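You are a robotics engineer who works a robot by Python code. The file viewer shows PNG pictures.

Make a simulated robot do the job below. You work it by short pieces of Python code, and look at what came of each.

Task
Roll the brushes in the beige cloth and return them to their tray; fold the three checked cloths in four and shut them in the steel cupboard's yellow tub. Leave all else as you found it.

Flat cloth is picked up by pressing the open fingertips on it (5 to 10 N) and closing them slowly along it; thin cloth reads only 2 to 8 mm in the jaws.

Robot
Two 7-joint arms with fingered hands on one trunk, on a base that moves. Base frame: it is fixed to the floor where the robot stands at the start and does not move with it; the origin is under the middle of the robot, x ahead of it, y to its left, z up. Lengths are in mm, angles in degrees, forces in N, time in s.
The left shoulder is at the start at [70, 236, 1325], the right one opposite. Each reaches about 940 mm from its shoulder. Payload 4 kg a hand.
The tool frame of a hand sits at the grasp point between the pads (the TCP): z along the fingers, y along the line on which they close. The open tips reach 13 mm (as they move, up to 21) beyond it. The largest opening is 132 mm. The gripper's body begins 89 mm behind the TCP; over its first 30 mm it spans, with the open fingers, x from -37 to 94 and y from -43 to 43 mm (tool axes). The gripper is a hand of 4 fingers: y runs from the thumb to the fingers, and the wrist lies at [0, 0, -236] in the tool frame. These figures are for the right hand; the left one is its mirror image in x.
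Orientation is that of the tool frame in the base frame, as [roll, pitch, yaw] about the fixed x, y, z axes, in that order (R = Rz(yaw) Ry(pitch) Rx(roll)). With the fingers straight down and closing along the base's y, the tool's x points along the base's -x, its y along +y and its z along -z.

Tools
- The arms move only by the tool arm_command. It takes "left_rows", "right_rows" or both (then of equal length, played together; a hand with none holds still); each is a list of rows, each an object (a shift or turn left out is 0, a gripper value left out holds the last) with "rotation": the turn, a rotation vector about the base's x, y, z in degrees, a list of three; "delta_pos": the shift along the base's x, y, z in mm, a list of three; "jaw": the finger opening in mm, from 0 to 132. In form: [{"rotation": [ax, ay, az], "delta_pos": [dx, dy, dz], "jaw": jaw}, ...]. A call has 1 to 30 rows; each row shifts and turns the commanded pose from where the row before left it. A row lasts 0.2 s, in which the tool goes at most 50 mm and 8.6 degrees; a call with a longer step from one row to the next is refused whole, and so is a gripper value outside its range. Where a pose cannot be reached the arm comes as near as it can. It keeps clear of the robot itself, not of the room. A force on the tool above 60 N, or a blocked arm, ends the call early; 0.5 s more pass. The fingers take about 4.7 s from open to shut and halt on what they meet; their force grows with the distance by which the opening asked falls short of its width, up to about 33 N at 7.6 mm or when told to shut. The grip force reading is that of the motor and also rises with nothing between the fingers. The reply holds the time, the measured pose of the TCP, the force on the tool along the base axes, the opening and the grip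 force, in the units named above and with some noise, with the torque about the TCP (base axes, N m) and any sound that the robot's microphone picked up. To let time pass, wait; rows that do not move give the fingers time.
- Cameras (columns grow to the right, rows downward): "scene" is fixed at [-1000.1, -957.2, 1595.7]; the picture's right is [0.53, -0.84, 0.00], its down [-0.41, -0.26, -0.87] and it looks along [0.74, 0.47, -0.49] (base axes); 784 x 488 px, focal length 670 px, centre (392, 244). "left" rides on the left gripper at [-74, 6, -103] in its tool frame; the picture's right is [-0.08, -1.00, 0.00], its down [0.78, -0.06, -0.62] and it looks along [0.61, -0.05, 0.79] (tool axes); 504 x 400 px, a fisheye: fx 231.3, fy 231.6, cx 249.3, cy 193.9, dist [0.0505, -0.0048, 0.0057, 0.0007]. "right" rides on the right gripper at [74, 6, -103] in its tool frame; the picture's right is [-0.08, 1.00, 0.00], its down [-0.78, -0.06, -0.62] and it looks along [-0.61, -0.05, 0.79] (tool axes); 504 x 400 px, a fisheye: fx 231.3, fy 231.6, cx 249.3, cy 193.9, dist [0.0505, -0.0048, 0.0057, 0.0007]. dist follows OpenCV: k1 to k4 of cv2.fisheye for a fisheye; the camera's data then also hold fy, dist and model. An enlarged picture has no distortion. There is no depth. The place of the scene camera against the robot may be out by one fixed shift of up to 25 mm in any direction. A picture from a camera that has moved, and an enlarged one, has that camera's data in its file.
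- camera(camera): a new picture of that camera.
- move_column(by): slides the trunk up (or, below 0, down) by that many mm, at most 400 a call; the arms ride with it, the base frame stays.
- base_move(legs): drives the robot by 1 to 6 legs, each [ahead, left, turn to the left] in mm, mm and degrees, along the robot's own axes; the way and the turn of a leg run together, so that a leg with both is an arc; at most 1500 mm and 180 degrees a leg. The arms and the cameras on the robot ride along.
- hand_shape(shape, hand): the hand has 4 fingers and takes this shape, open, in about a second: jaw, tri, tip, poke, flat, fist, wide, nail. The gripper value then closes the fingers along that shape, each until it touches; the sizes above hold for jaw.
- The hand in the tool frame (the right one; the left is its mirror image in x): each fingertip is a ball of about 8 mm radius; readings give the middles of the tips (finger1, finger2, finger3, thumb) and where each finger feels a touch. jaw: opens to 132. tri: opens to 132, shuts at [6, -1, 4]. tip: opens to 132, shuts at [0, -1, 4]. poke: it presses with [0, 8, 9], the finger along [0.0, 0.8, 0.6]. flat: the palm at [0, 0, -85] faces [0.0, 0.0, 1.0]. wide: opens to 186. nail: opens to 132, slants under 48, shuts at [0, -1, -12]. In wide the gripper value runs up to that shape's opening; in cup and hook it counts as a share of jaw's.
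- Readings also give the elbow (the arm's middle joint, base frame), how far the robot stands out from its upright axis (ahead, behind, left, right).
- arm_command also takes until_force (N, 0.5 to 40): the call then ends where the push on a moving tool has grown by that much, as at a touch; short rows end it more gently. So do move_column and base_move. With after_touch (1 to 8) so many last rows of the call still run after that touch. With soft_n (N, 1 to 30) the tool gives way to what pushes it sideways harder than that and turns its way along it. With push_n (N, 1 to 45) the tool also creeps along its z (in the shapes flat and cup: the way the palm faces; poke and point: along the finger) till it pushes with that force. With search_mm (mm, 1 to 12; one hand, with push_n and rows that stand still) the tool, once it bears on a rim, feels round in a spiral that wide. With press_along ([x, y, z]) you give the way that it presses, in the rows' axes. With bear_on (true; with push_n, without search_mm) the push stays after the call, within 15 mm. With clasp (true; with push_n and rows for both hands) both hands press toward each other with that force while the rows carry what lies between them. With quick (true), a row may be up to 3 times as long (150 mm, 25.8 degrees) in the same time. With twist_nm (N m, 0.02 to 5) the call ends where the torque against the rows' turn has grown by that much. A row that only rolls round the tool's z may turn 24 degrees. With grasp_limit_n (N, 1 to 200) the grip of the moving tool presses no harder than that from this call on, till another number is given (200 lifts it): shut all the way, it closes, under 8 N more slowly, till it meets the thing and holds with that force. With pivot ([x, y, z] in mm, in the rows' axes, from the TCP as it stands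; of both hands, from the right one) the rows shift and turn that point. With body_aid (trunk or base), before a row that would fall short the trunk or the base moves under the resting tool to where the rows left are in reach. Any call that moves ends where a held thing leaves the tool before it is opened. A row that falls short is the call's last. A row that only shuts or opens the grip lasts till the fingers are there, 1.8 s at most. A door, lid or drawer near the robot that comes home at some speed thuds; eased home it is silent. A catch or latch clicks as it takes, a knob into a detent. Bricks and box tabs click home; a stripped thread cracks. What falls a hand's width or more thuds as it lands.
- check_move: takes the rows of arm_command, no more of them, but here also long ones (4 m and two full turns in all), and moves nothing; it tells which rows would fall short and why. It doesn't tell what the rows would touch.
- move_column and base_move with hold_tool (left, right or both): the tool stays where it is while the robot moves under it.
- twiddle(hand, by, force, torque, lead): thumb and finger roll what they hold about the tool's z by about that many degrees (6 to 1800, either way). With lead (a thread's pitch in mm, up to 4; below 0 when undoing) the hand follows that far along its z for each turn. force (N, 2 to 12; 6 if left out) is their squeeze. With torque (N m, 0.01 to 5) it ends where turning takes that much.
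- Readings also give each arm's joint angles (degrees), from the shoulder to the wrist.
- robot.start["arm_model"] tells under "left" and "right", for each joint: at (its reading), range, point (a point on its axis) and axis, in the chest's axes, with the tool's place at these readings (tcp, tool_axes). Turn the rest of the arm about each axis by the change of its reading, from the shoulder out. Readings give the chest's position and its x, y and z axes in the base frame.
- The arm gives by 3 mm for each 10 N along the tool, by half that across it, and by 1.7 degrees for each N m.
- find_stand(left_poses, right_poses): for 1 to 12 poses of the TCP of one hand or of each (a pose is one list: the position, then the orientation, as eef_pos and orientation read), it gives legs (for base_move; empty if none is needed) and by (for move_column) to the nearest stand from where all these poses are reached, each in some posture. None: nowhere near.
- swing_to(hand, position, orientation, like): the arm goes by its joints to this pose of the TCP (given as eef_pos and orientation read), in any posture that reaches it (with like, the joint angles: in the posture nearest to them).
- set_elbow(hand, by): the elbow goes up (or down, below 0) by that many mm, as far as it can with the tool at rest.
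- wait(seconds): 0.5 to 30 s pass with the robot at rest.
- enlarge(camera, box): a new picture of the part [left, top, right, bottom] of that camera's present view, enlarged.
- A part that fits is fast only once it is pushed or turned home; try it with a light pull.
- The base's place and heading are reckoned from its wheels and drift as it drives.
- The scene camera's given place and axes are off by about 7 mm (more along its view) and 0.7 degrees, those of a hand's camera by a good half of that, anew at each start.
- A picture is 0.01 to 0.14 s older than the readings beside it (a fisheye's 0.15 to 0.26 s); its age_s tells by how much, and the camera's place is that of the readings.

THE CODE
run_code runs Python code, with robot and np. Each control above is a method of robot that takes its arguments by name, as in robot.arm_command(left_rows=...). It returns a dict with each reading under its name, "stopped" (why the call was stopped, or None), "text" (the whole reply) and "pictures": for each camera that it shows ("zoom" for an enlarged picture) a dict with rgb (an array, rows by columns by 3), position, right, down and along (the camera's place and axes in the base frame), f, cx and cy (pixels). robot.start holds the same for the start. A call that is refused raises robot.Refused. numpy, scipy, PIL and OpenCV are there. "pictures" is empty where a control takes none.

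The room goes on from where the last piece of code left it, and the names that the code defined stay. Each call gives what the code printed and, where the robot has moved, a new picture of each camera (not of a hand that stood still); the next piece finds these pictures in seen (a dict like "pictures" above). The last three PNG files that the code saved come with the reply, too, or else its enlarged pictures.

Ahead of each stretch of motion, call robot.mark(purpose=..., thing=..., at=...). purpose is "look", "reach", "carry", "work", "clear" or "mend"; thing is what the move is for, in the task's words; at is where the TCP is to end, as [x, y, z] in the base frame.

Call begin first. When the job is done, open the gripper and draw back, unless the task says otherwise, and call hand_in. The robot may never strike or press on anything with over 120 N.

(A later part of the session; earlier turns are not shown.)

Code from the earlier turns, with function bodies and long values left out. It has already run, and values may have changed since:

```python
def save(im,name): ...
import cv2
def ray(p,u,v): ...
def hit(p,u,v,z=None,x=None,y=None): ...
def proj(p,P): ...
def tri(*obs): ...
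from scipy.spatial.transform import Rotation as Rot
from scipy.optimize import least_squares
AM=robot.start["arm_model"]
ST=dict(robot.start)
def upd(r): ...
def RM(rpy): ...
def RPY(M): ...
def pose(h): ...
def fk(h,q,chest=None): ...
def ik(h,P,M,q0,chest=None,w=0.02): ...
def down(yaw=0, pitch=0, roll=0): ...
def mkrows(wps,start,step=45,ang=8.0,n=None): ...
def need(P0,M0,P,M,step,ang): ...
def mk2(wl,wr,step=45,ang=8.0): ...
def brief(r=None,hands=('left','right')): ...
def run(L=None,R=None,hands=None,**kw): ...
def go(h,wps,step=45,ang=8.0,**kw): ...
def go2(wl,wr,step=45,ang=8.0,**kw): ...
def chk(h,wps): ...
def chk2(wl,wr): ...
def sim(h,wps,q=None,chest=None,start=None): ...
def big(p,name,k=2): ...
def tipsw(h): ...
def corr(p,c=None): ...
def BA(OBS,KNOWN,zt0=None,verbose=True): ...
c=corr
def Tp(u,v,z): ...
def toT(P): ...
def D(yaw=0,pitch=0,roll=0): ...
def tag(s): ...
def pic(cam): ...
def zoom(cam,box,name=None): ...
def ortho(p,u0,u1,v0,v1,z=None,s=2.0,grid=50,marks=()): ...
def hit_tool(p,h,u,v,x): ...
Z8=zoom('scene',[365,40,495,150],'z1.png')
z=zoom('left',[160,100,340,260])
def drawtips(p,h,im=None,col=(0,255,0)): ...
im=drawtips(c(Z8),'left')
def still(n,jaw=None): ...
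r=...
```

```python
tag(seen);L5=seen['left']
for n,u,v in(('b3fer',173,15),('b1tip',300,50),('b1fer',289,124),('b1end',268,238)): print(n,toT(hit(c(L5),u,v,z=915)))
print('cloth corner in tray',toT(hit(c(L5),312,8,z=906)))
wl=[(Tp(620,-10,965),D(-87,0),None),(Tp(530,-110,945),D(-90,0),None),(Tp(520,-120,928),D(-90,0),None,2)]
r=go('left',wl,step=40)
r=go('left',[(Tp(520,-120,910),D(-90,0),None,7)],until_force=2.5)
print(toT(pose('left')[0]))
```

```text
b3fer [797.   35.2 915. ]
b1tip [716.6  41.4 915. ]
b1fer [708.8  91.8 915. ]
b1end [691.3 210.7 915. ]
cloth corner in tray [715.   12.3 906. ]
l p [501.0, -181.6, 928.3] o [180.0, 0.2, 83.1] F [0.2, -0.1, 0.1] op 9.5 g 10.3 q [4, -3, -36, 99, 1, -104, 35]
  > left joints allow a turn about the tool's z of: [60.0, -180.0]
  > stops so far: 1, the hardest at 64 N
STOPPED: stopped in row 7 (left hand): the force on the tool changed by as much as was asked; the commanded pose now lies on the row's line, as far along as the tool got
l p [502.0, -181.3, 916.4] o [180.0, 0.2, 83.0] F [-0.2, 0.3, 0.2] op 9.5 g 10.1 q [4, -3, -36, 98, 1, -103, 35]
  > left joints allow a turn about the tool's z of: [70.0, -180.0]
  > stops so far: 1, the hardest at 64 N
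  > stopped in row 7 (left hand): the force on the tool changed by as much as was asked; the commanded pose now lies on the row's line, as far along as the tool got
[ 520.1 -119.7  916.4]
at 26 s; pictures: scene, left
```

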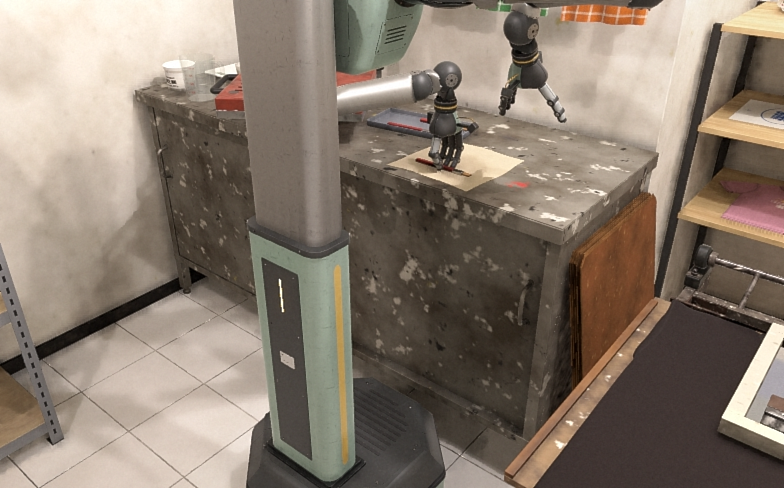

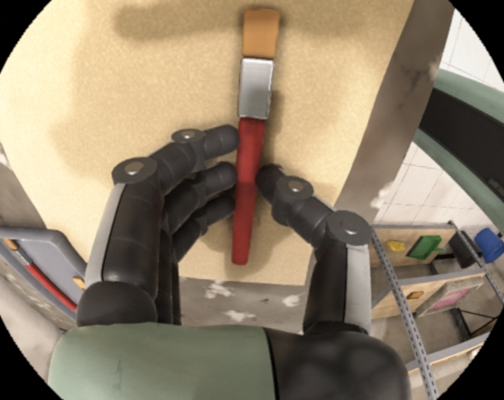

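```python
robot.mark(purpose="clear",thing="brushes",at=Tp(525,-115,950).tolist())
rows=mkrows([(Tp(520,-120,918),D(-90,0),None,1)],pose('left'))+still(1,27)
rows+=mkrows([(Tp(522,-118,948),D(-90,0),27,2)],(Tp(520,-120,918),D(-90,0)))
r=run(L=rows)
robot.mark(purpose="reach",thing="brushes",at=Tp(792,69,919).tolist())
r=go('left',[(Tp(600,-60,970),D(-88,0),27),(Tp(770,55,970),D(-82,0),27),(Tp(792.5,69,945),D(-81.5,0),27,2)],step=42)
L6=pic('left')
for im in (L6,):
    save(ortho(im,620,880,-50,300,z=915,s=2.5,marks=toT(tipsw('left'))),'z2.png')
```

```text
l p [504.3, -180.4, 948.2] o [179.9, -0.5, 83.1] F [0.1, 0.1, -0.4] op 28.8 g 0.0 q [6, -3, -36, 101, 1, -108, 35]
  > left joints allow a turn about the tool's z of: [50.0, -170.0]
  > stops so far: 1, the hardest at 64 N
l p [795.0, -25.7, 944.6] o [-180.0, 0.0, 91.7] F [-0.4, 0.1, 0.1] op 28.8 g 0.1 q [42, -3, -4, 49, 0, -91, 14]
  > left joints allow a turn about the tool's z of: [240.0, -220.0]
  > stops so far: 1, the hardest at 64 N
at 30 s; pictures: scene, left, z2.png
```

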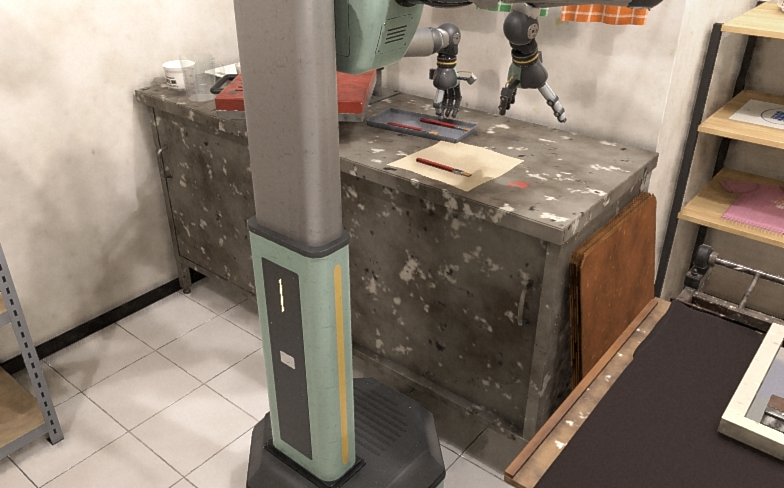

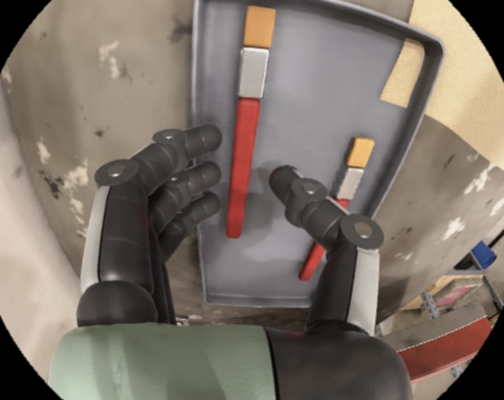

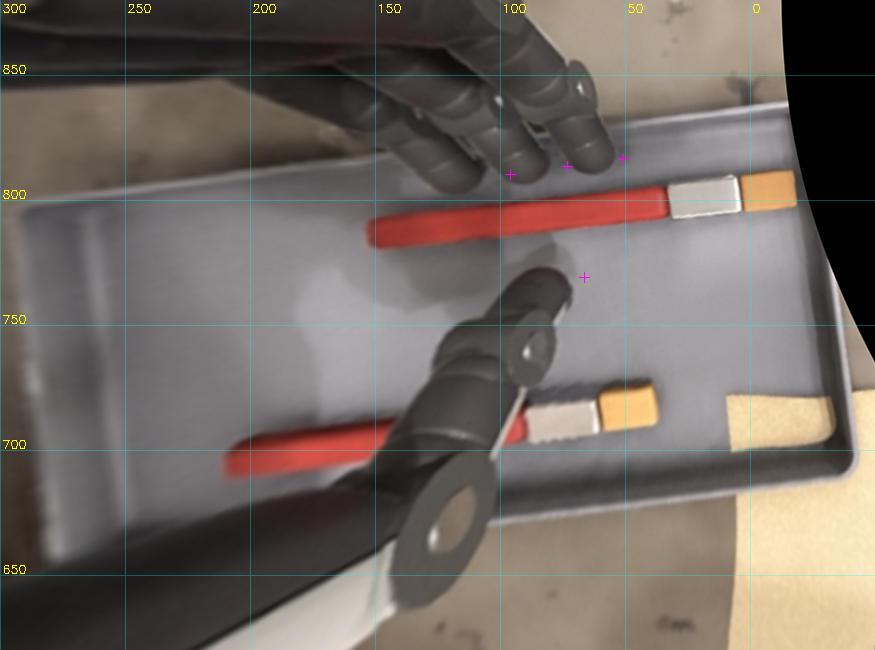

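```python
r=go('left',[(Tp(793.5,68,930),D(-82,0),22,2)])
r=go('left',[(Tp(793.5,68,914),D(-82,0),22,6)],until_force=2.5)
print(toT(pose('left')[0]))
if pose('left')[0][2]<921.5:
    r=run(L=still(2,0),grasp_limit_n=10)
    robot.mark(purpose="carry",thing="brushes",at=Tp(535,-120,928).tolist())
    if ST['left_opening']>6:
        r=go('left',[(Tp(793.5,68,935),None,None,2),(Tp(780,60,965),None,None,2)])
```

```text
l p [796.0, -28.8, 930.3] o [180.0, -0.1, 91.1] F [0.0, -0.3, 0.1] op 23.5 g 0.1 q [43, -4, -4, 45, 0, -88, 14]
  > left joints allow a turn about the tool's z of: [240.0, -210.0]
  > stops so far: 1, the hardest at 64 N
STOPPED: stopped in row 4 (left hand): the force on the tool changed by as much as was asked; the commanded pose now lies on the row's line, as far along as the tool got
l p [795.7, -27.8, 925.5] o [180.0, 0.0, 91.1] F [-0.4, 0.0, 0.3] op 21.5 g 0.0 q [43, -4, -4, 44, 0, -87, 14]
  > left joints allow a turn about the tool's z of: [240.0, -210.0]
  > stops so far: 1, the hardest at 64 N
  > stopped in row 4 (left hand): the force on the tool changed by as much as was asked; the commanded pose now lies on the row's line, as far along as the tool got
[793.3  68.  925.5]
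at 32 s; pictures: scene, left
```

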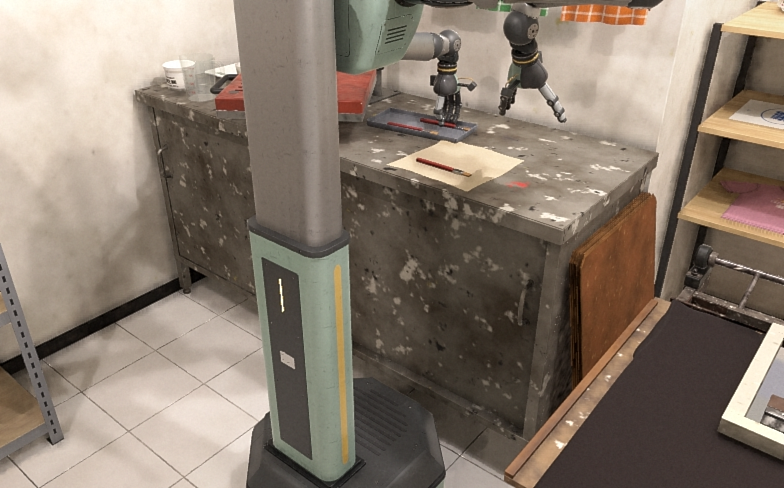

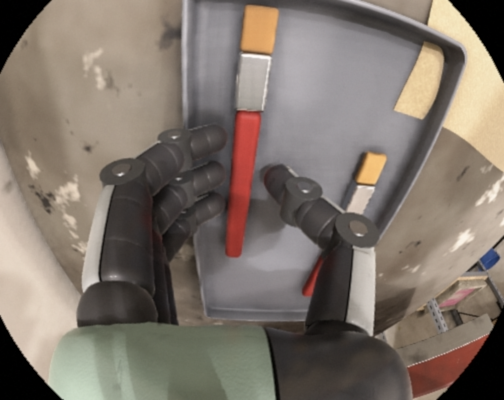

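```python
robot.mark(purpose="reach",thing="brushes",at=Tp(790,68,919).tolist())
r=go('left',[(Tp(789.5,67.5,924.5),D(-82,0),None,1),(Tp(789.5,67.5,915),D(-82,0),None,4)],until_force=2.5)
print(toT(pose('left')[0]))
if pose('left')[0][2]<922:
    r=run(L=still(2,0),grasp_limit_n=10)
    robot.mark(purpose="carry",thing="brushes",at=Tp(535,-120,928).tolist())
    if ST['left_opening']>6:
        r=go('left',[(Tp(789.5,67.5,935),None,None,2),(Tp(778,60,965),None,None,2)])
```

```text
STOPPED: stopped in row 5 (left hand): the force on the tool changed by as much as was asked; the commanded pose now lies on the row's line, as far along as the tool got
l p [791.9, -28.2, 921.4] o [-180.0, 0.0, 91.2] F [0.1, 0.0, -0.1] op 21.5 g 0.1 q [42, -4, -4, 45, 0, -87, 14]
  > left joints allow a turn about the tool's z of: [240.0, -210.0]
  > stops so far: 1, the hardest at 64 N
  > stopped in row 5 (left hand): the force on the tool changed by as much as was asked; the commanded pose now lies on the row's line, as far along as the tool got
[789.6  67.1 921.4]
l p [791.8, -28.3, 921.4] o [-180.0, 0.0, 91.2] F [0.3, 0.1, 0.0] op 9.8 g 9.8 q [42, -4, -4, 45, 0, -87, 14]
  > left joints allow a turn about the tool's z of: [240.0, -210.0]
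  > stops so far: 1, the hardest at 64 N
l p [779.3, -33.3, 965.6] o [-179.7, 0.2, 91.2] F [0.0, -0.1, -0.6] op 9.5 g 10.2 q [38, -4, -4, 58, 0, -96, 14]
  > left joints allow a turn about the tool's z of: [270.0, -240.0]
  > stops so far: 1, the hardest at 64 N
at 37 s; pictures: scene, left
```

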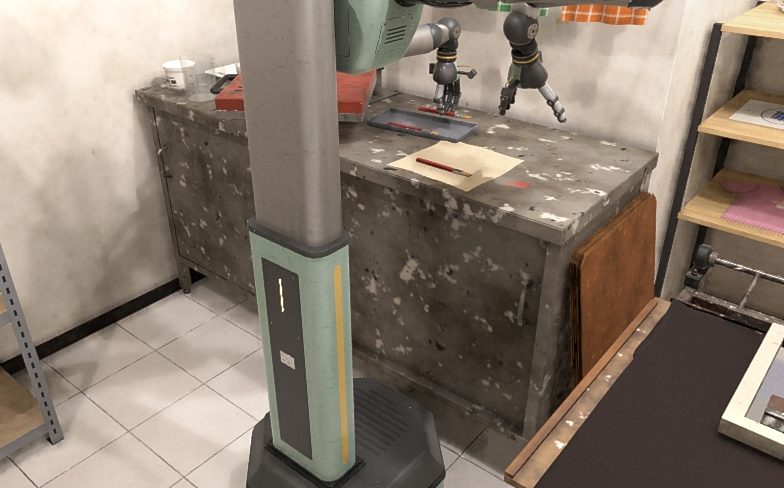

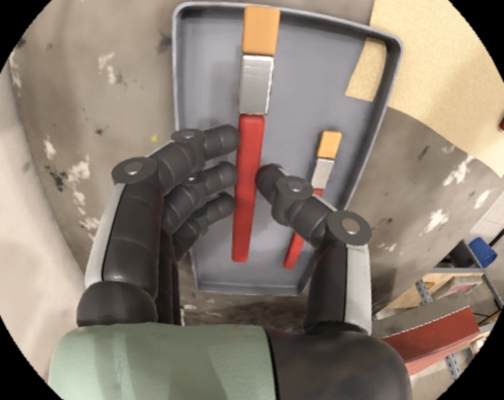

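```python
wl=[(Tp(640,-40,965),D(-87,0),None),(Tp(545,-112,948),D(-90,0),None),(Tp(536,-120,933),D(-90,0),None,2)]
r=go('left',wl,step=42)
L7=pic('left')
save(ortho(L7,400,650,-300,50,z=913,s=2.5,marks=toT(tipsw('left'))),'z2.png')
print(toT(pose('left')[0]))
```

```text
l p [518.4, -183.6, 933.1] o [179.9, 0.2, 83.2] F [-0.1, -0.2, -0.3] op 9.5 g 10.1 q [7, -4, -35, 97, 3, -105, 32]
  > left joints allow a turn about the tool's z of: [50.0, -180.0]
  > stops so far: 1, the hardest at 64 N
[ 536.7 -120.   933.1]
at 40 s; pictures: scene, left, z2.png
```

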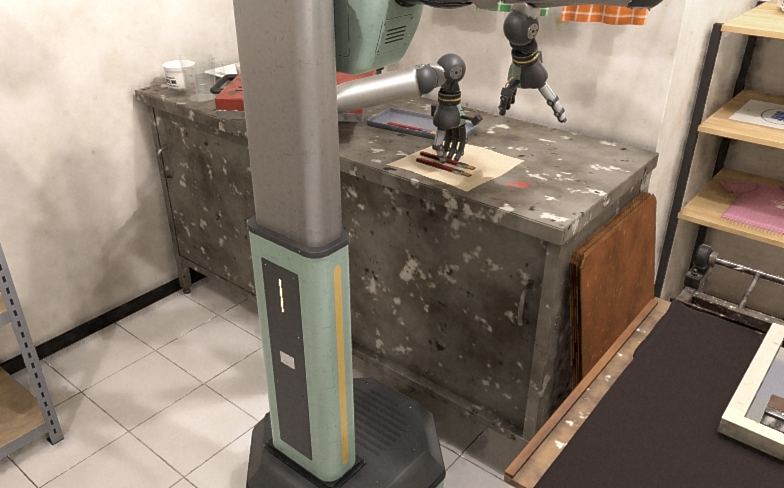

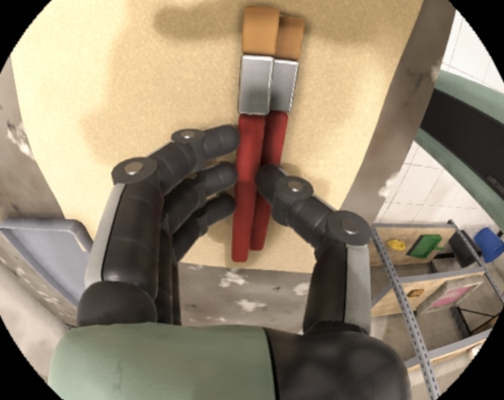

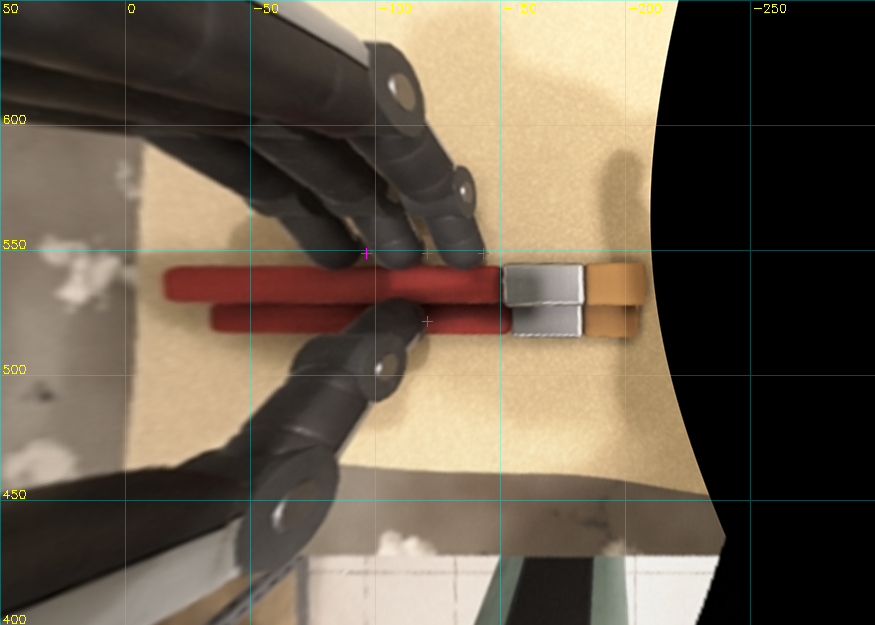

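```python
r=go('left',[(Tp(539.5,-120,931),D(-90,0),None,1),(Tp(539.5,-120,921),D(-90,0),None,4)],until_force=2.0)
P=toT(pose('left')[0]);print(P)
robot.mark(purpose="clear",thing="brushes",at=Tp(541,-118,952).tolist())
rows=mkrows([(Tp(539.5,-120,P[2]+1.5),D(-90,0),None,1)],pose('left'))+still(1,22)
rows+=mkrows([(Tp(542,-117,952),D(-90,0),22,2)],(Tp(539.5,-120,P[2]+1.5),D(-90,0)))
r=run(L=rows)
L8=pic('left');save(ortho(L8,400,650,-300,50,z=913,s=2.5),'z1.png')
robot.mark(purpose="reach",thing="brushes",at=Tp(708,125,919).tolist())
r=go('left',[(Tp(600,-30,968),D(-88,0),22),(Tp(690,105,965),D(-82,0),22),(Tp(708,125,940),D(-82,0),22,2)],step=42)
L9=pic('left');save(ortho(L9,620,880,-50,300,z=917,s=2.5,marks=toT(tipsw('left'))),'z2.png');print(toT(tipsw('left')))
```

```text
STOPPED: stopped in row 4 (left hand): the force on the tool changed by as much as was asked; the commanded pose now lies on the row's line, as far along as the tool got
l p [521.3, -183.7, 927.2] o [179.9, 0.2, 83.2] F [0.3, 0.0, 0.0] op 9.2 g 10.0 q [7, -4, -35, 96, 3, -104, 32]
  > left joints allow a turn about the tool's z of: [50.0, -190.0]
  > stops so far: 1, the hardest at 64 N
  > stopped in row 4 (left hand): the force on the tool changed by as much as was asked; the commanded pose now lies on the row's line, as far along as the tool got
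[ 539.6 -119.7  927.2]
l p [523.9, -181.8, 951.7] o [-179.7, -0.2, 82.7] F [0.1, 0.4, 0.0] op 20.8 g 0.1 q [8, -4, -35, 99, 3, -108, 32]
  > left joints allow a turn about the tool's z of: [40.0, -170.0]
  > stops so far: 1, the hardest at 64 N
l p [717.2, 39.4, 939.1] o [179.6, -0.3, 91.0] F [0.3, 0.4, 0.1] op 20.8 g 0.0 q [24, 0, 0, 77, 1, -100, 8]
  > left joints allow a turn about the tool's z of: [250.0, -230.0]
  > stops so far: 1, the hardest at 64 N
[[729.2 105.2 934.6]
 [726.5 128.1 932.4]
 [723.4 150.5 933.5]
 [686.9 122.8 934.5]]
at 46 s; pictures: scene, left, z1.png, z2.png
```

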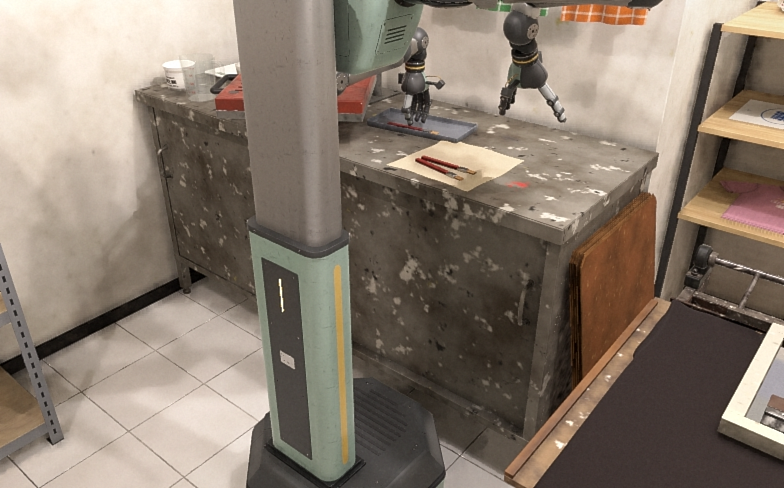

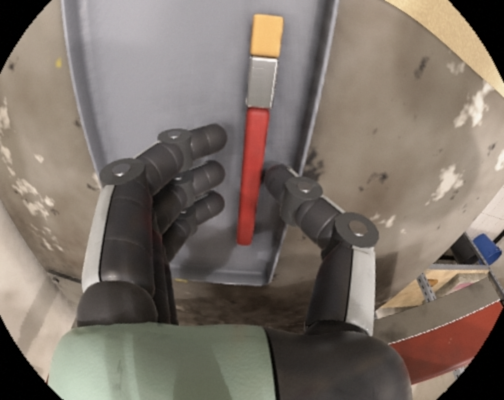

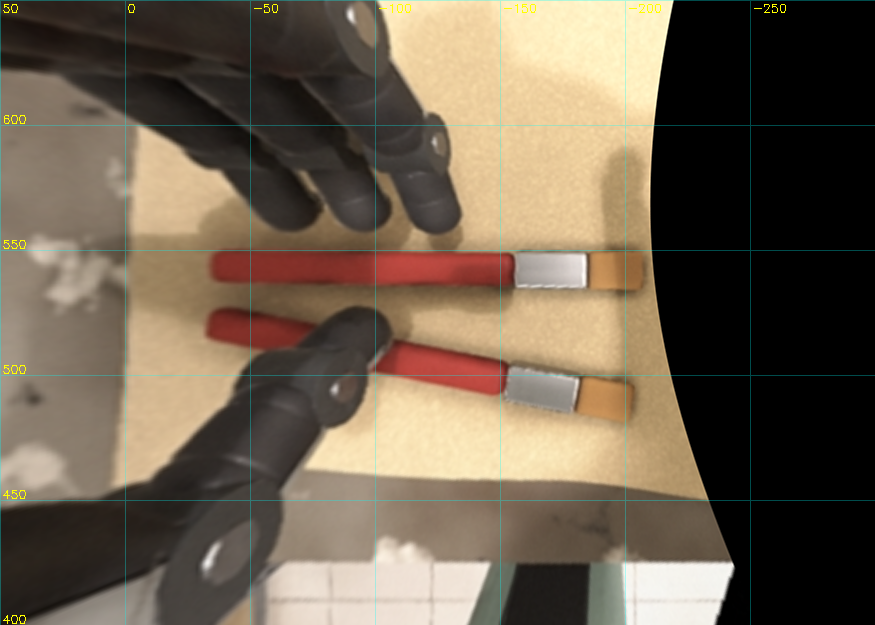

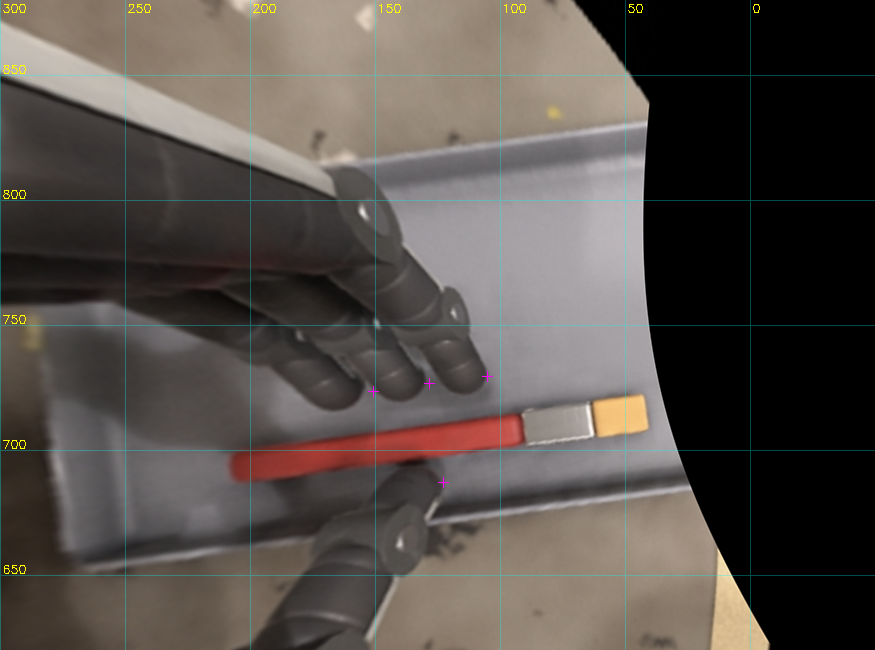

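```python
r=go('left',[(Tp(709,125,931),D(-82,0),None,1),(Tp(710,125,914),D(-82,0),None,7)],until_force=2.5)
print(toT(pose('left')[0]))
if pose('left')[0][2]<922.5:
    r=run(L=still(2,0),grasp_limit_n=10)
    robot.mark(purpose="carry",thing="brushes",at=Tp(570,-120,917).tolist())
    if ST['left_opening']>6:
        r=go('left',[(Tp(710,125,935),None,None,2),(Tp(700,112,962),None,None,2)])
```

```text
STOPPED: stopped in row 8 (left hand): the force on the tool changed by as much as was asked; the commanded pose now lies on the row's line, as far along as the tool got
l p [719.9, 38.3, 919.8] o [-179.9, -0.1, 91.5] F [0.0, -0.3, -0.2] op 21.0 g 0.0 q [24, 0, 0, 73, 1, -97, 8]
  > left joints allow a turn about the tool's z of: [250.0, -240.0]
  > stops so far: 1, the hardest at 64 N
  > stopped in row 8 (left hand): the force on the tool changed by as much as was asked; the commanded pose now lies on the row's line, as far along as the tool got
[710.1 124.5 919.8]
l p [719.7, 38.4, 919.9] o [-179.9, -0.1, 91.5] F [-0.2, -0.1, -0.2] op 9.5 g 9.9 q [24, 0, 0, 73, 1, -97, 8]
  > left joints allow a turn about the tool's z of: [250.0, -240.0]
  > stops so far: 1, the hardest at 64 N
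l p [707.9, 26.9, 961.4] o [-179.9, -0.1, 91.6] F [-0.2, -0.2, -0.1] op 9.5 g 9.6 q [23, 0, -2, 82, 1, -104, 9]
  > left joints allow a turn about the tool's z of: [240.0, -220.0]
  > stops so far: 1, the hardest at 64 N
at 51 s; pictures: scene, left
```

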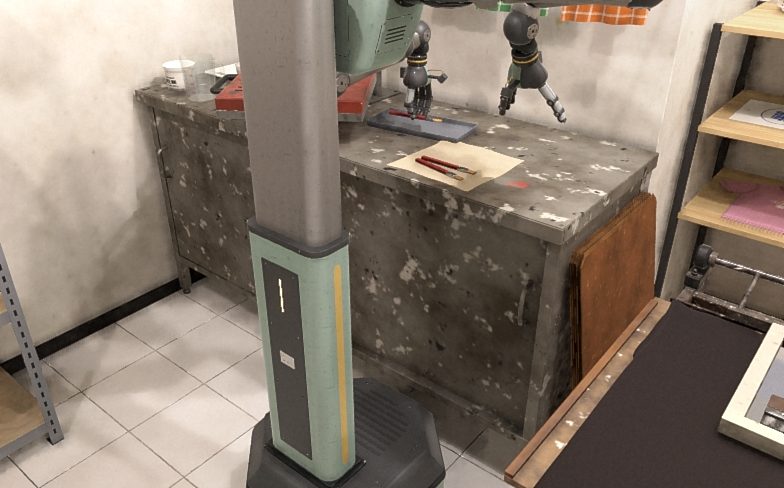

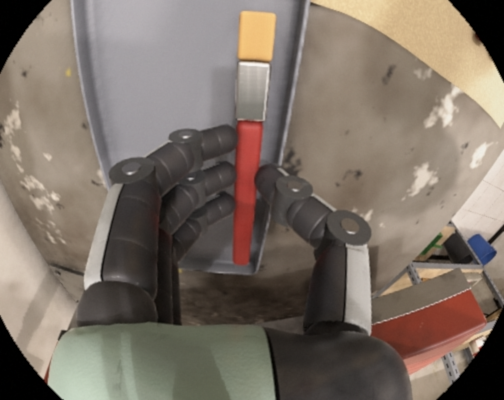

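```python
wl=[(Tp(590,-20,962),D(-87,0),None),(Tp(480,-118,945),D(-90,0),None),(Tp(467,-128,930),D(-90,0),None,2),(Tp(467,-128,919.5),D(-90,0),None,2)]
r=go('left',wl,step=42)
L10=pic('left');save(ortho(L10,400,650,-300,50,z=913,s=2.5,marks=toT(tipsw('left'))),'z1.png');print(toT(tipsw('left')))
```

```text
l p [448.3, -183.4, 919.9] o [-179.8, 0.3, 82.8] F [0.1, -0.3, 0.0] op 9.5 g 9.6 q [0, 1, -42, 105, 4, -104, 38]
  > left joints allow a turn about the tool's z of: [100.0, -170.0]
  > stops so far: 1, the hardest at 64 N
[[ 479.9 -150.8  915.3]
 [ 479.4 -128.   915.3]
 [ 479.4 -105.2  913. ]
 [ 452.3 -128.2  916.6]]
at 54 s; pictures: scene, left, z1.png
```

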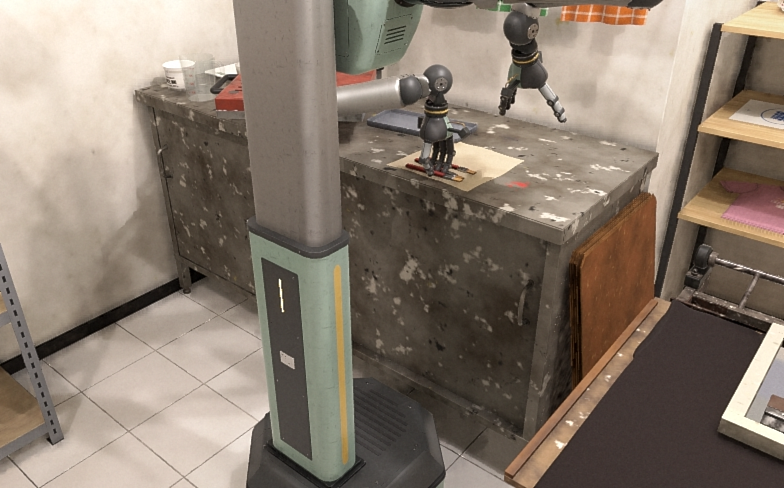

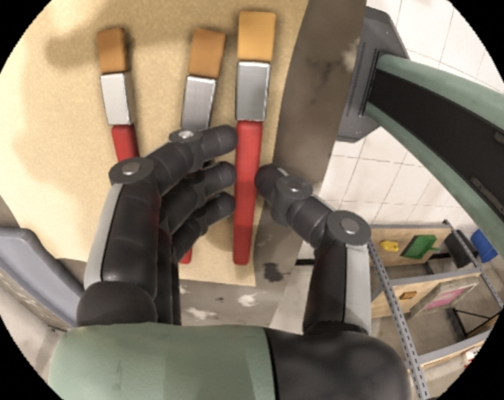

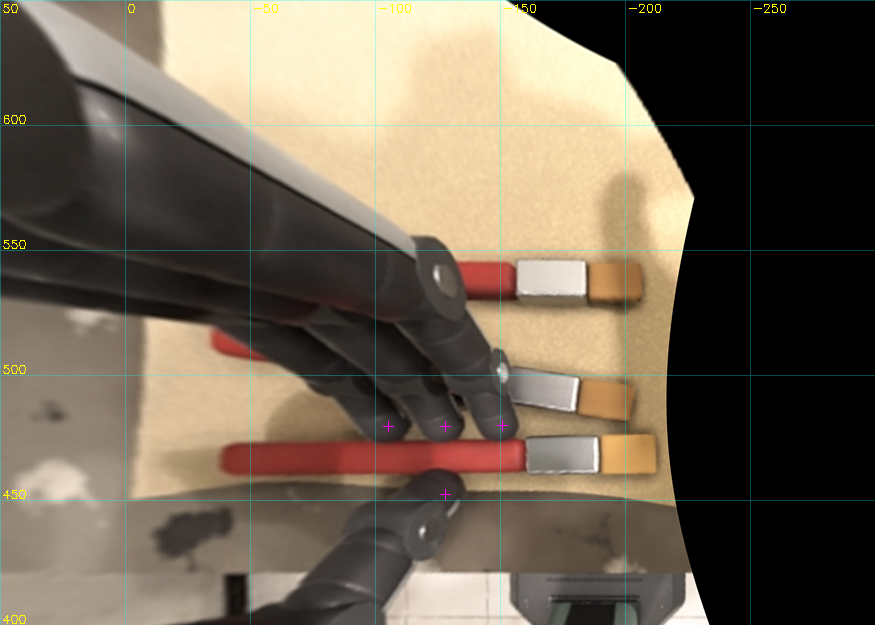

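```python
robot.mark(purpose="mend",thing="brushes",at=Tp(497,-126,919).tolist())
r=go('left',[(Tp(497,-126,919),D(-90,0),None,5)])
robot.mark(purpose="carry",thing="brushes",at=Tp(531,-120,930).tolist())
r=go('left',[(Tp(494,-125,927),D(-90,0),None,1),(Tp(503,-123,940),D(-90,0),None,1),(Tp(531,-120,940),D(-90,0),None,2)])
L10=pic('left');save(ortho(L10,400,650,-300,50,z=913,s=2.5,marks=toT(tipsw('left'))),'z1.png');print(toT(tipsw('left')))
Z9=zoom('scene',[380,120,530,214],'z2.png')
```

```text
l p [478.5, -184.5, 919.1] o [-180.0, -0.1, 83.3] F [-0.4, 0.0, -0.1] op 9.5 g 10.0 q [3, -1, -40, 101, 4, -104, 36]
  > left joints allow a turn about the tool's z of: [90.0, -180.0]
  > stops so far: 1, the hardest at 64 N
l p [513.1, -183.0, 940.4] o [179.9, 0.1, 83.0] F [0.0, -0.4, -0.3] op 9.5 g 10.0 q [6, -4, -36, 99, 3, -106, 33]
  > left joints allow a turn about the tool's z of: [50.0, -180.0]
  > stops so far: 1, the hardest at 64 N
[[ 544.2 -142.6  935.8]
 [ 543.7 -119.8  935.8]
 [ 543.6  -97.2  934.5]
 [ 516.6 -120.   937. ]]
at 57 s; pictures: scene, left, z1.png, z2.png
```

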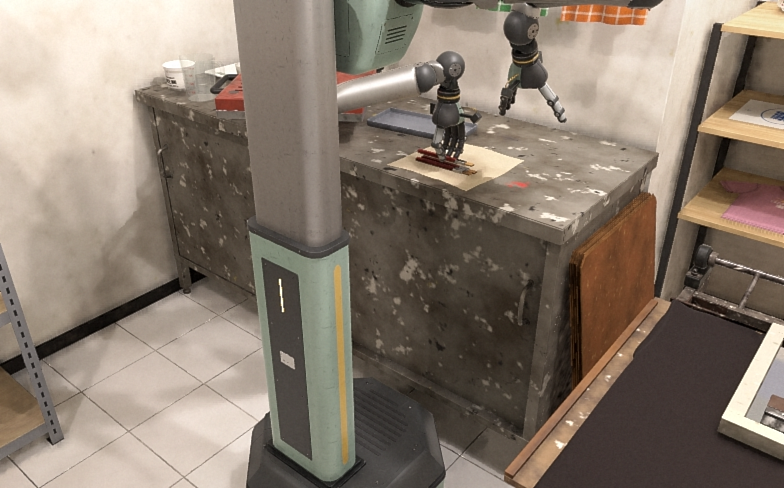

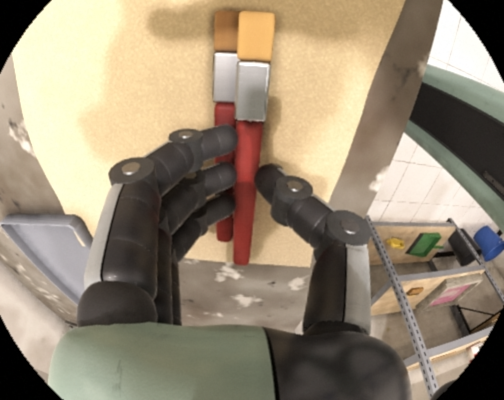

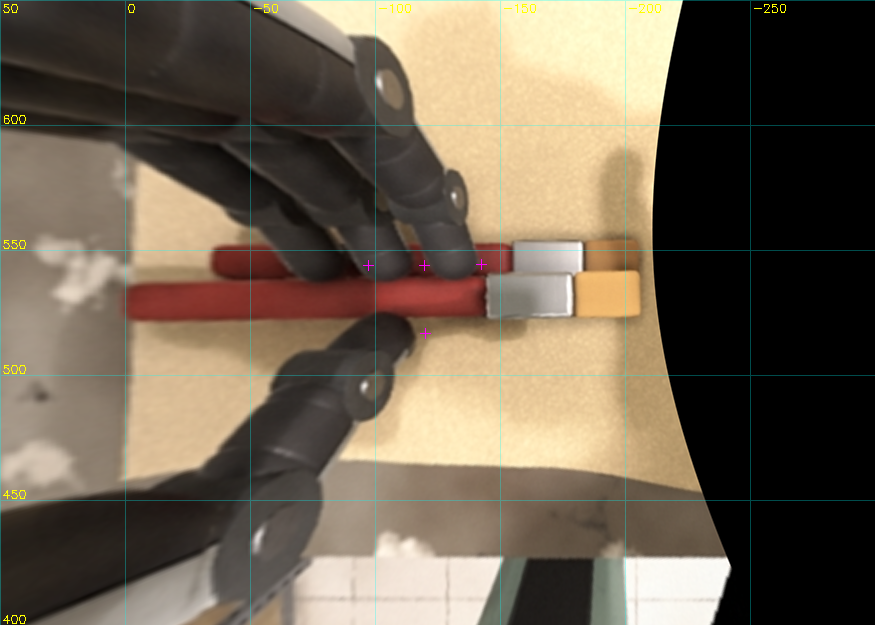

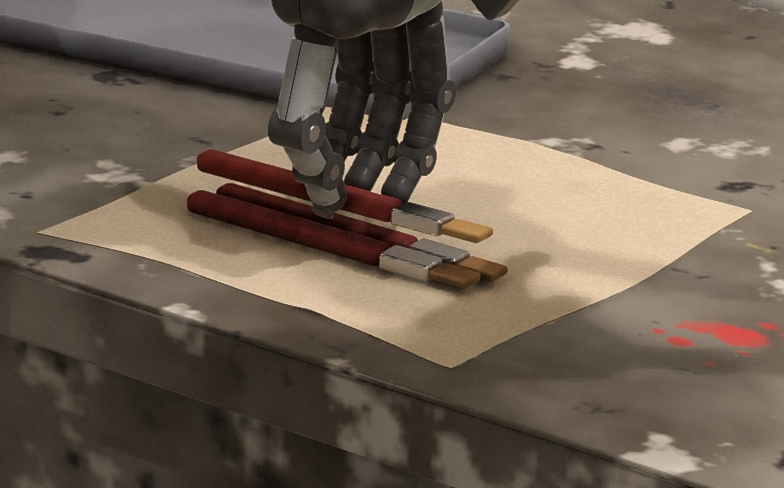

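```python
r=go('left',[(Tp(538.5,-120,937),D(-90,0),None,1),(Tp(538.5,-120,922),D(-90,0),None,6)],until_force=1.8)
P=toT(pose('left')[0]);print(P)
robot.mark(purpose="clear",thing="brushes",at=Tp(535,-112,965).tolist())
rows=mkrows([(Tp(538.5,-120,P[2]+3),D(-90,0),None,1)],pose('left'))+still(1,20)
rows+=mkrows([(Tp(538.5,-119,950),D(-90,0),20,2),(Tp(530,-105,968),D(-90,0),20,1)],(Tp(538.5,-120,P[2]+3),D(-90,0)))
r=run(L=rows)
L10=pic('left');save(ortho(L10,400,650,-300,50,z=918,s=2.5),'z1.png')
Z9=zoom('scene',[380,120,530,214],'z2.png')
```

```text
STOPPED: stopped in row 7 (left hand): the force on the tool changed by as much as was asked; the commanded pose now lies on the row's line, as far along as the tool got
l p [520.8, -184.1, 927.0] o [179.8, 0.1, 82.9] F [0.2, 0.0, 0.5] op 9.5 g 9.5 q [7, -4, -35, 96, 3, -104, 32]
  > left joints allow a turn about the tool's z of: [60.0, -190.0]
  > stops so far: 1, the hardest at 64 N
  > stopped in row 7 (left hand): the force on the tool changed by as much as was asked; the commanded pose now lies on the row's line, as far along as the tool got
[ 539.1 -120.2  927. ]
l p [512.5, -166.9, 968.3] o [179.8, 0.2, 83.4] F [0.1, 0.0, 0.2] op 18.5 g 0.1 q [6, -3, -34, 104, 3, -111, 32]
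  > left joints allow a turn about the tool's z of: [50.0, -160.0]
  > stops so far: 1, the hardest at 64 N
at 62 s; pictures: scene, left, z1.png, z2.png
```

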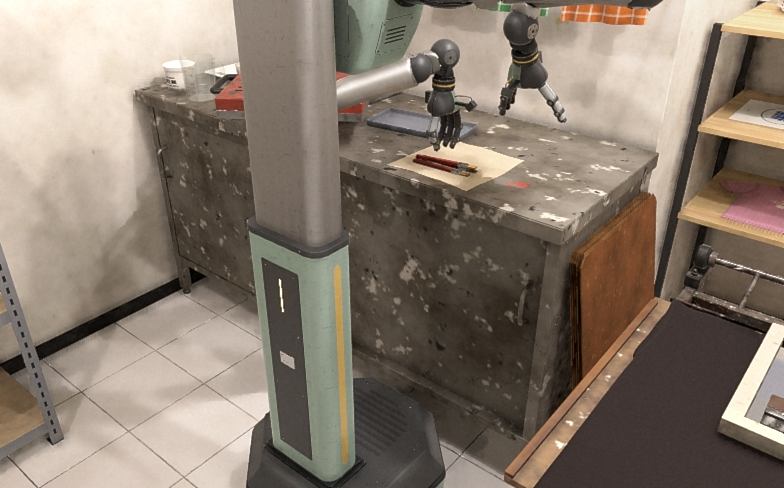

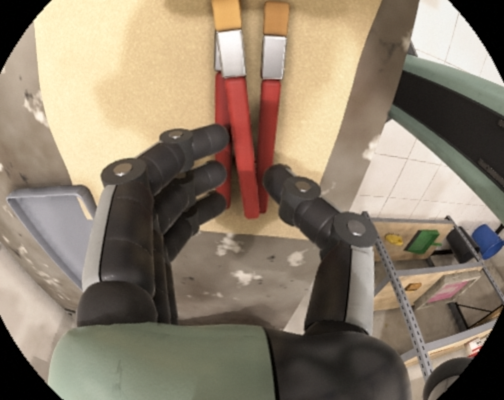

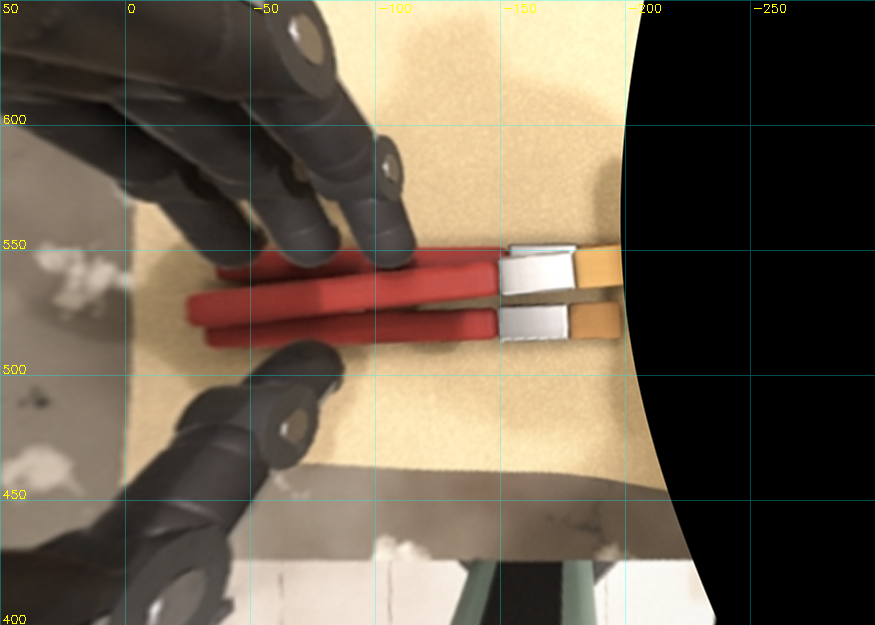

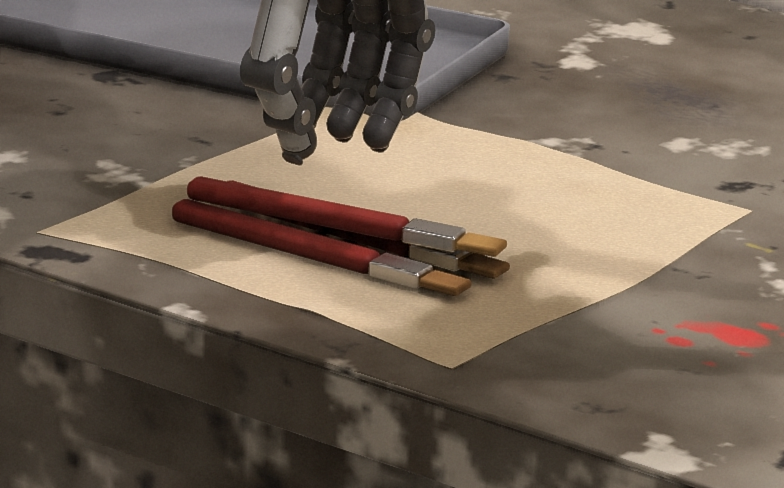

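```python
Z9['cam']='scene'
for n,u,v in(('nl',37,232),('nr',452,368),('fr',752,211),('edge',150,263),('edge',270,309),('edge',350,331),('left',150,181),('right',530,325)):print(n,toT(hit(c(Z9),u,v,z=903)))
wl=[(Tp(485,-50,965),D(-140,0),36),(Tp(459,-17,935),D(-180,0),36),(Tp(459,-17,916),D(-180,0)),(Tp(490,-30,955),D(-180,-10)),(Tp(530,-30,965),D(-180,-20)),(Tp(565,-30,935),D(-180,-30))]
wr=[(Tp(520,-290,1000),D(0,12),36),(Tp(459,-216,935),D(0,0),36),(Tp(459,-216,916),D(0,0)),(Tp(490,-200,955),D(0,-10)),(Tp(530,-200,965),D(0,-20)),(Tp(565,-200,935),D(0,-30))]
chk2(wl,wr);sim('left',wl);sim('right',wr)
```

```text
nl [448.4  18.9 903. ]
nr [ 444.9 -244.1  903. ]
fr [ 713.9 -256.5  903. ]
edge [453.6 -52.4 903. ]
edge [ 445.7 -134.6  903. ]
edge [ 449.2 -181.   903. ]
left [542.9  17.4 903. ]
right [ 512.  -245.7  903. ]
left hand would fall short: row 4, 5, 6 (row 4: joint 6 at its end (1 is at the shoulder); short by 12.0 mm and 2.0 degrees; another posture of the arm reaches the last pose; with body_aid the robot looks for a place from which the rows are in reach)
left fingertips at the last pose, as now bent (base frame): [[533.0, -113.0, 942.0], [553.0, -116.0, 929.0], [573.0, -118.0, 918.0], [558.0, -78.0, 931.0]]
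right fingertips at the last pose, as now bent (base frame): [[524.0, -191.0, 942.0], [544.0, -193.0, 931.0], [564.0, -195.0, 919.0], [526.0, -341.0, 931.0]]
left [ 475. -108.  965.] [  -5.   -3.  -24.  115.  -13. -112.  -14.] 0.0 0.0 elbow [ 184.   75. 1100.]
left [454. -72. 935.] [ -13.   -4.  -16.  117.  -25. -107.  -51.] 0.0 0.0 elbow [ 140.   78. 1104.]
left [454. -72. 916.] [ -13.   -2.  -16.  114.  -25. -104.  -50.] 0.0 0.0 elbow [ 141.   87. 1103.]
left [483. -89. 955.] [  -3.   -3.  -21.  108.   -1. -113.  -68.] 15.6 3.1 elbow [ 199.   72. 1100.]
left [523. -93. 965.] [   7.   -8.  -15.   93.   -0. -113.  -72.] 46.2 7.5 elbow [ 254.   39. 1111.]
left [557. -98. 935.] [  27.  -12.   -8.   57.    0. -113.  -75.] 50.1 1.8 elbow [ 361.    4. 1160.]
right [ 481. -350. 1000.] [  79.   44. -106.  124.  -72.  -32.   78.] 0.0 0.0 elbow [ 371. -612. 1387.]
right [ 430. -270.  935.] [  71.   29. -107.  114.  -72.  -26.   84.] 0.0 0.0 elbow [ 413. -539. 1334.]
right [ 430. -270.  916.] [  69.   28. -109.  111.  -70.  -28.   81.] 0.0 0.0 elbow [ 410. -537. 1323.]
right [ 462. -257.  955.] [  74.   25. -103.  102.  -76.   -9.   77.] 0.0 0.0 elbow [ 430. -518. 1348.]
right [ 502. -262.  965.] [  76.   19. -103.   84.  -80.    6.   65.] 0.0 0.0 elbow [ 447. -487. 1357.]
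right [ 537. -266.  935.] [  75.    4. -114.   50.  -82.   26.   45.] 0.2 0.0 elbow [ 465. -399. 1345.]
at 64 s; pictures: scene
```

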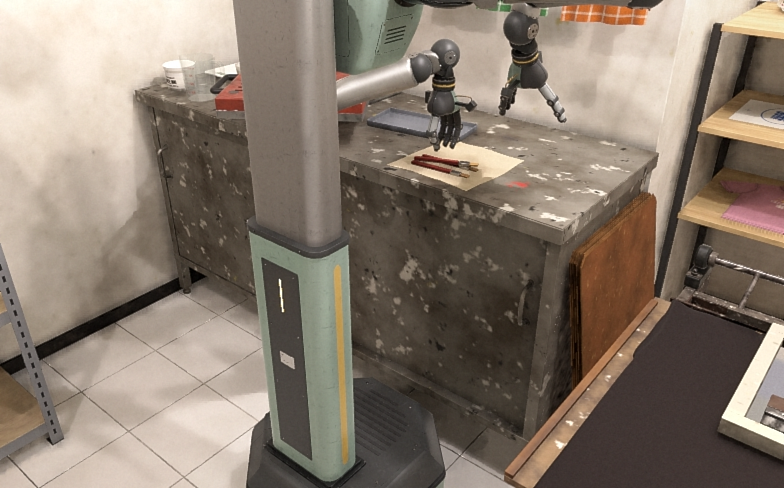

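```python
def ik_elbow(h,P,M,q0,ez):
    m=AM[h];lo=np.array(m['range'])[:,0]+2;hi=np.array(m['range'])[:,1]-2
    q=np.clip(np.array(q0,float),lo+.1,hi-.1);e0=fk(h,q)[2][3][2]
    for z in np.linspace(e0,ez,8)[1:]:
        qs=q.copy()
        def f(q):
            p,R,pts=fk(h,q);sg=1 if h=='left' else -1
            return np.r_[p-P,Rot.from_matrix(R@M.T).as_rotvec()*300,0.3*(pts[3][2]-z),0.02*(q-qs-np.array([0,3,-3,0,0,0,0]))]
        s=least_squares(f,q,bounds=(lo,hi));q=s.x
    return q,np.linalg.norm(s.fun[:6])
q0=np.array(ST['left_joint angles'])+[5,10,-10,0,-10,0,0]
for ez in(1180,1260,1330):
    q,e=ik_elbow('left',*pose('left'),q0,ez);print(ez,q.round(),e,toT(fk('left',q)[2][3]))
    sim('left',wl,q=q)
```

```text
1180 [  17.    5.  -53.  101.   46. -113.    9.] 4.168913248592637 [ 297.1  134.1 1120. ]
left [ 475. -108.  965.] [   4.   10.  -42.  115.   26. -113.  -32.] 0.0 0.0 elbow [ 241.  138. 1104.]
left [454. -72. 935.] [  -7.   10.  -34.  117.   16. -107.  -70.] 0.0 0.0 elbow [ 182.  150. 1102.]
left [454. -72. 916.] [  -8.   10.  -33.  115.   16. -103.  -71.] 0.0 0.0 elbow [ 176.  148. 1102.]
left [483. -89. 955.] [  -3.   -3.  -22.  108.    1. -113.  -69.] 15.6 3.1 elbow [ 201.   76. 1100.]
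left [523. -93. 965.] [   7.   -8.  -15.   93.   -0. -113.  -72.] 46.2 7.5 elbow [ 254.   39. 1111.]
left [557. -98. 935.] [  27.  -12.   -8.   57.    0. -113.  -75.] 50.1 1.8 elbow [ 361.    4. 1160.]
1260 [  19.    6.  -57.  100.   52. -113.    6.] 9.064930009426318 [ 306.5  137.8 1123.7]
left [ 475. -108.  965.] [   4.   10.  -42.  115.   26. -113.  -32.] 0.0 0.0 elbow [ 241.  138. 1104.]
left [454. -72. 935.] [  -7.   10.  -34.  117.   16. -107.  -70.] 0.0 0.0 elbow [ 182.  150. 1102.]
left [454. -72. 916.] [  -8.   10.  -33.  115.   16. -103.  -71.] 0.0 0.0 elbow [ 176.  148. 1102.]
left [483. -89. 955.] [  -3.   -3.  -22.  108.    1. -113.  -69.] 15.6 3.1 elbow [ 201.   76. 1100.]
left [523. -93. 965.] [   7.   -8.  -15.   93.   -0. -113.  -72.] 46.2 7.5 elbow [ 254.   39. 1111.]
left [557. -98. 935.] [  27.  -12.   -8.   57.    0. -113.  -75.] 50.1 1.8 elbow [ 361.    4. 1160.]
1330 [  20.    7.  -59.   99.   57. -113.    3.] 13.10224227832145 [ 313.5  140.1 1126.6]
left [ 475. -108.  965.] [   4.   10.  -42.  115.   26. -113.  -32.] 0.0 0.0 elbow [ 241.  138. 1104.]
left [454. -72. 935.] [  -7.   10.  -34.  117.   16. -107.  -70.] 0.0 0.0 elbow [ 182.  150. 1102.]
left [454. -72. 916.] [  -8.   10.  -33.  115.   16. -103.  -71.] 0.0 0.0 elbow [ 176.  148. 1102.]
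left [483. -89. 955.] [  -3.   -3.  -22.  108.    1. -113.  -69.] 15.6 3.1 elbow [ 201.   76. 1100.]
left [523. -93. 965.] [   7.   -8.  -15.   93.   -0. -113.  -72.] 46.2 7.5 elbow [ 254.   39. 1111.]
left [557. -98. 935.] [  27.  -12.   -8.   57.    0. -113.  -75.] 50.1 1.8 elbow [ 361.    4. 1160.]
at 64 s; pictures: none, as the robot has not moved
```

```python
w0=[(Tp(500,-50,975),D(-150,35),36)]
q=sim('left',w0)
for ez in(1180,1260,1320):
    q2,e=ik_elbow('left',w0[0][0],w0[0][1],q+[3,8,-5,0,-10,0,0],ez);print(ez,q2.round(),e,toT(fk('left',q2)[2][3]))
    sim('left',wl[1:],q=q2,start=(w0[0][0],w0[0][1]))
```

```text
left [ 490. -110.  975.] [ 30.  35. -80. 125. -24. -89.  47.] 0.1 0.0 elbow [ 365.  260. 1188.]
1180 [ 27.  34. -76. 125. -34. -90.  52.] 0.008449057401121231 [ 323.1  296.7 1180.1]
left [454. -72. 935.] [ -13.  -10.   -9.  116.  -41. -108.  -44.] 0.0 0.0 elbow [ 135.   45. 1109.]
left [454. -72. 916.] [ -13.   -8.  -10.  114.  -41. -105.  -42.] 0.0 0.0 elbow [ 137.   57. 1106.]
left [483. -89. 955.] [  -3.   -3.  -21.  108.   -2. -113.  -67.] 15.6 3.1 elbow [ 199.   71. 1101.]
left [523. -93. 965.] [   7.   -8.  -15.   93.   -0. -113.  -72.] 46.2 7.5 elbow [ 254.   39. 1111.]
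left [557. -98. 935.] [  27.  -12.   -8.   57.    0. -113.  -75.] 50.1 1.8 elbow [ 361.    4. 1160.]
1260 [  59.   20. -132.  121.   82.  -95.  -12.] 0.6188364670707133 [ 452.9  225.5 1257.4]
left [454. -72. 935.] [  12.   22.  -62.  114.   67. -113.  -92.] 0.2 0.0 elbow [ 289.  200. 1127.]
left [454. -72. 916.] [  10.   20.  -60.  111.   69. -110.  -96.] 0.0 0.0 elbow [ 275.  190. 1120.]
left [483. -89. 955.] [  -3.   -2.  -22.  108.    2. -113.  -69.] 15.6 3.1 elbow [ 202.   78. 1100.]
left [523. -93. 965.] [   7.   -8.  -15.   93.   -0. -113.  -72.] 46.2 7.5 elbow [ 254.   39. 1111.]
left [557. -98. 935.] [  27.  -12.   -8.   57.    0. -113.  -75.] 50.1 1.8 elbow [ 361.    4. 1160.]
1320 [  64.   17. -139.  122.   82.  -97.   -5.] 8.898247870620617 [ 471.7  207.3 1278. ]
left [454. -72. 935.] [  12.   22.  -62.  114.   67. -113.  -92.] 0.2 0.0 elbow [ 289.  200. 1127.]
left [454. -72. 916.] [  10.   20.  -60.  111.   69. -110.  -96.] 0.0 0.0 elbow [ 275.  190. 1120.]
left [483. -89. 955.] [  -3.   -2.  -22.  108.    2. -113.  -69.] 15.6 3.1 elbow [ 202.   78. 1100.]
left [523. -93. 965.] [   7.   -8.  -15.   93.   -0. -113.  -72.] 46.2 7.5 elbow [ 254.   39. 1111.]
left [557. -98. 935.] [  27.  -12.   -8.   57.    0. -113.  -75.] 50.1 1.8 elbow [ 361.    4. 1160.]
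at 64 s; pictures: none, as the robot has not moved
```

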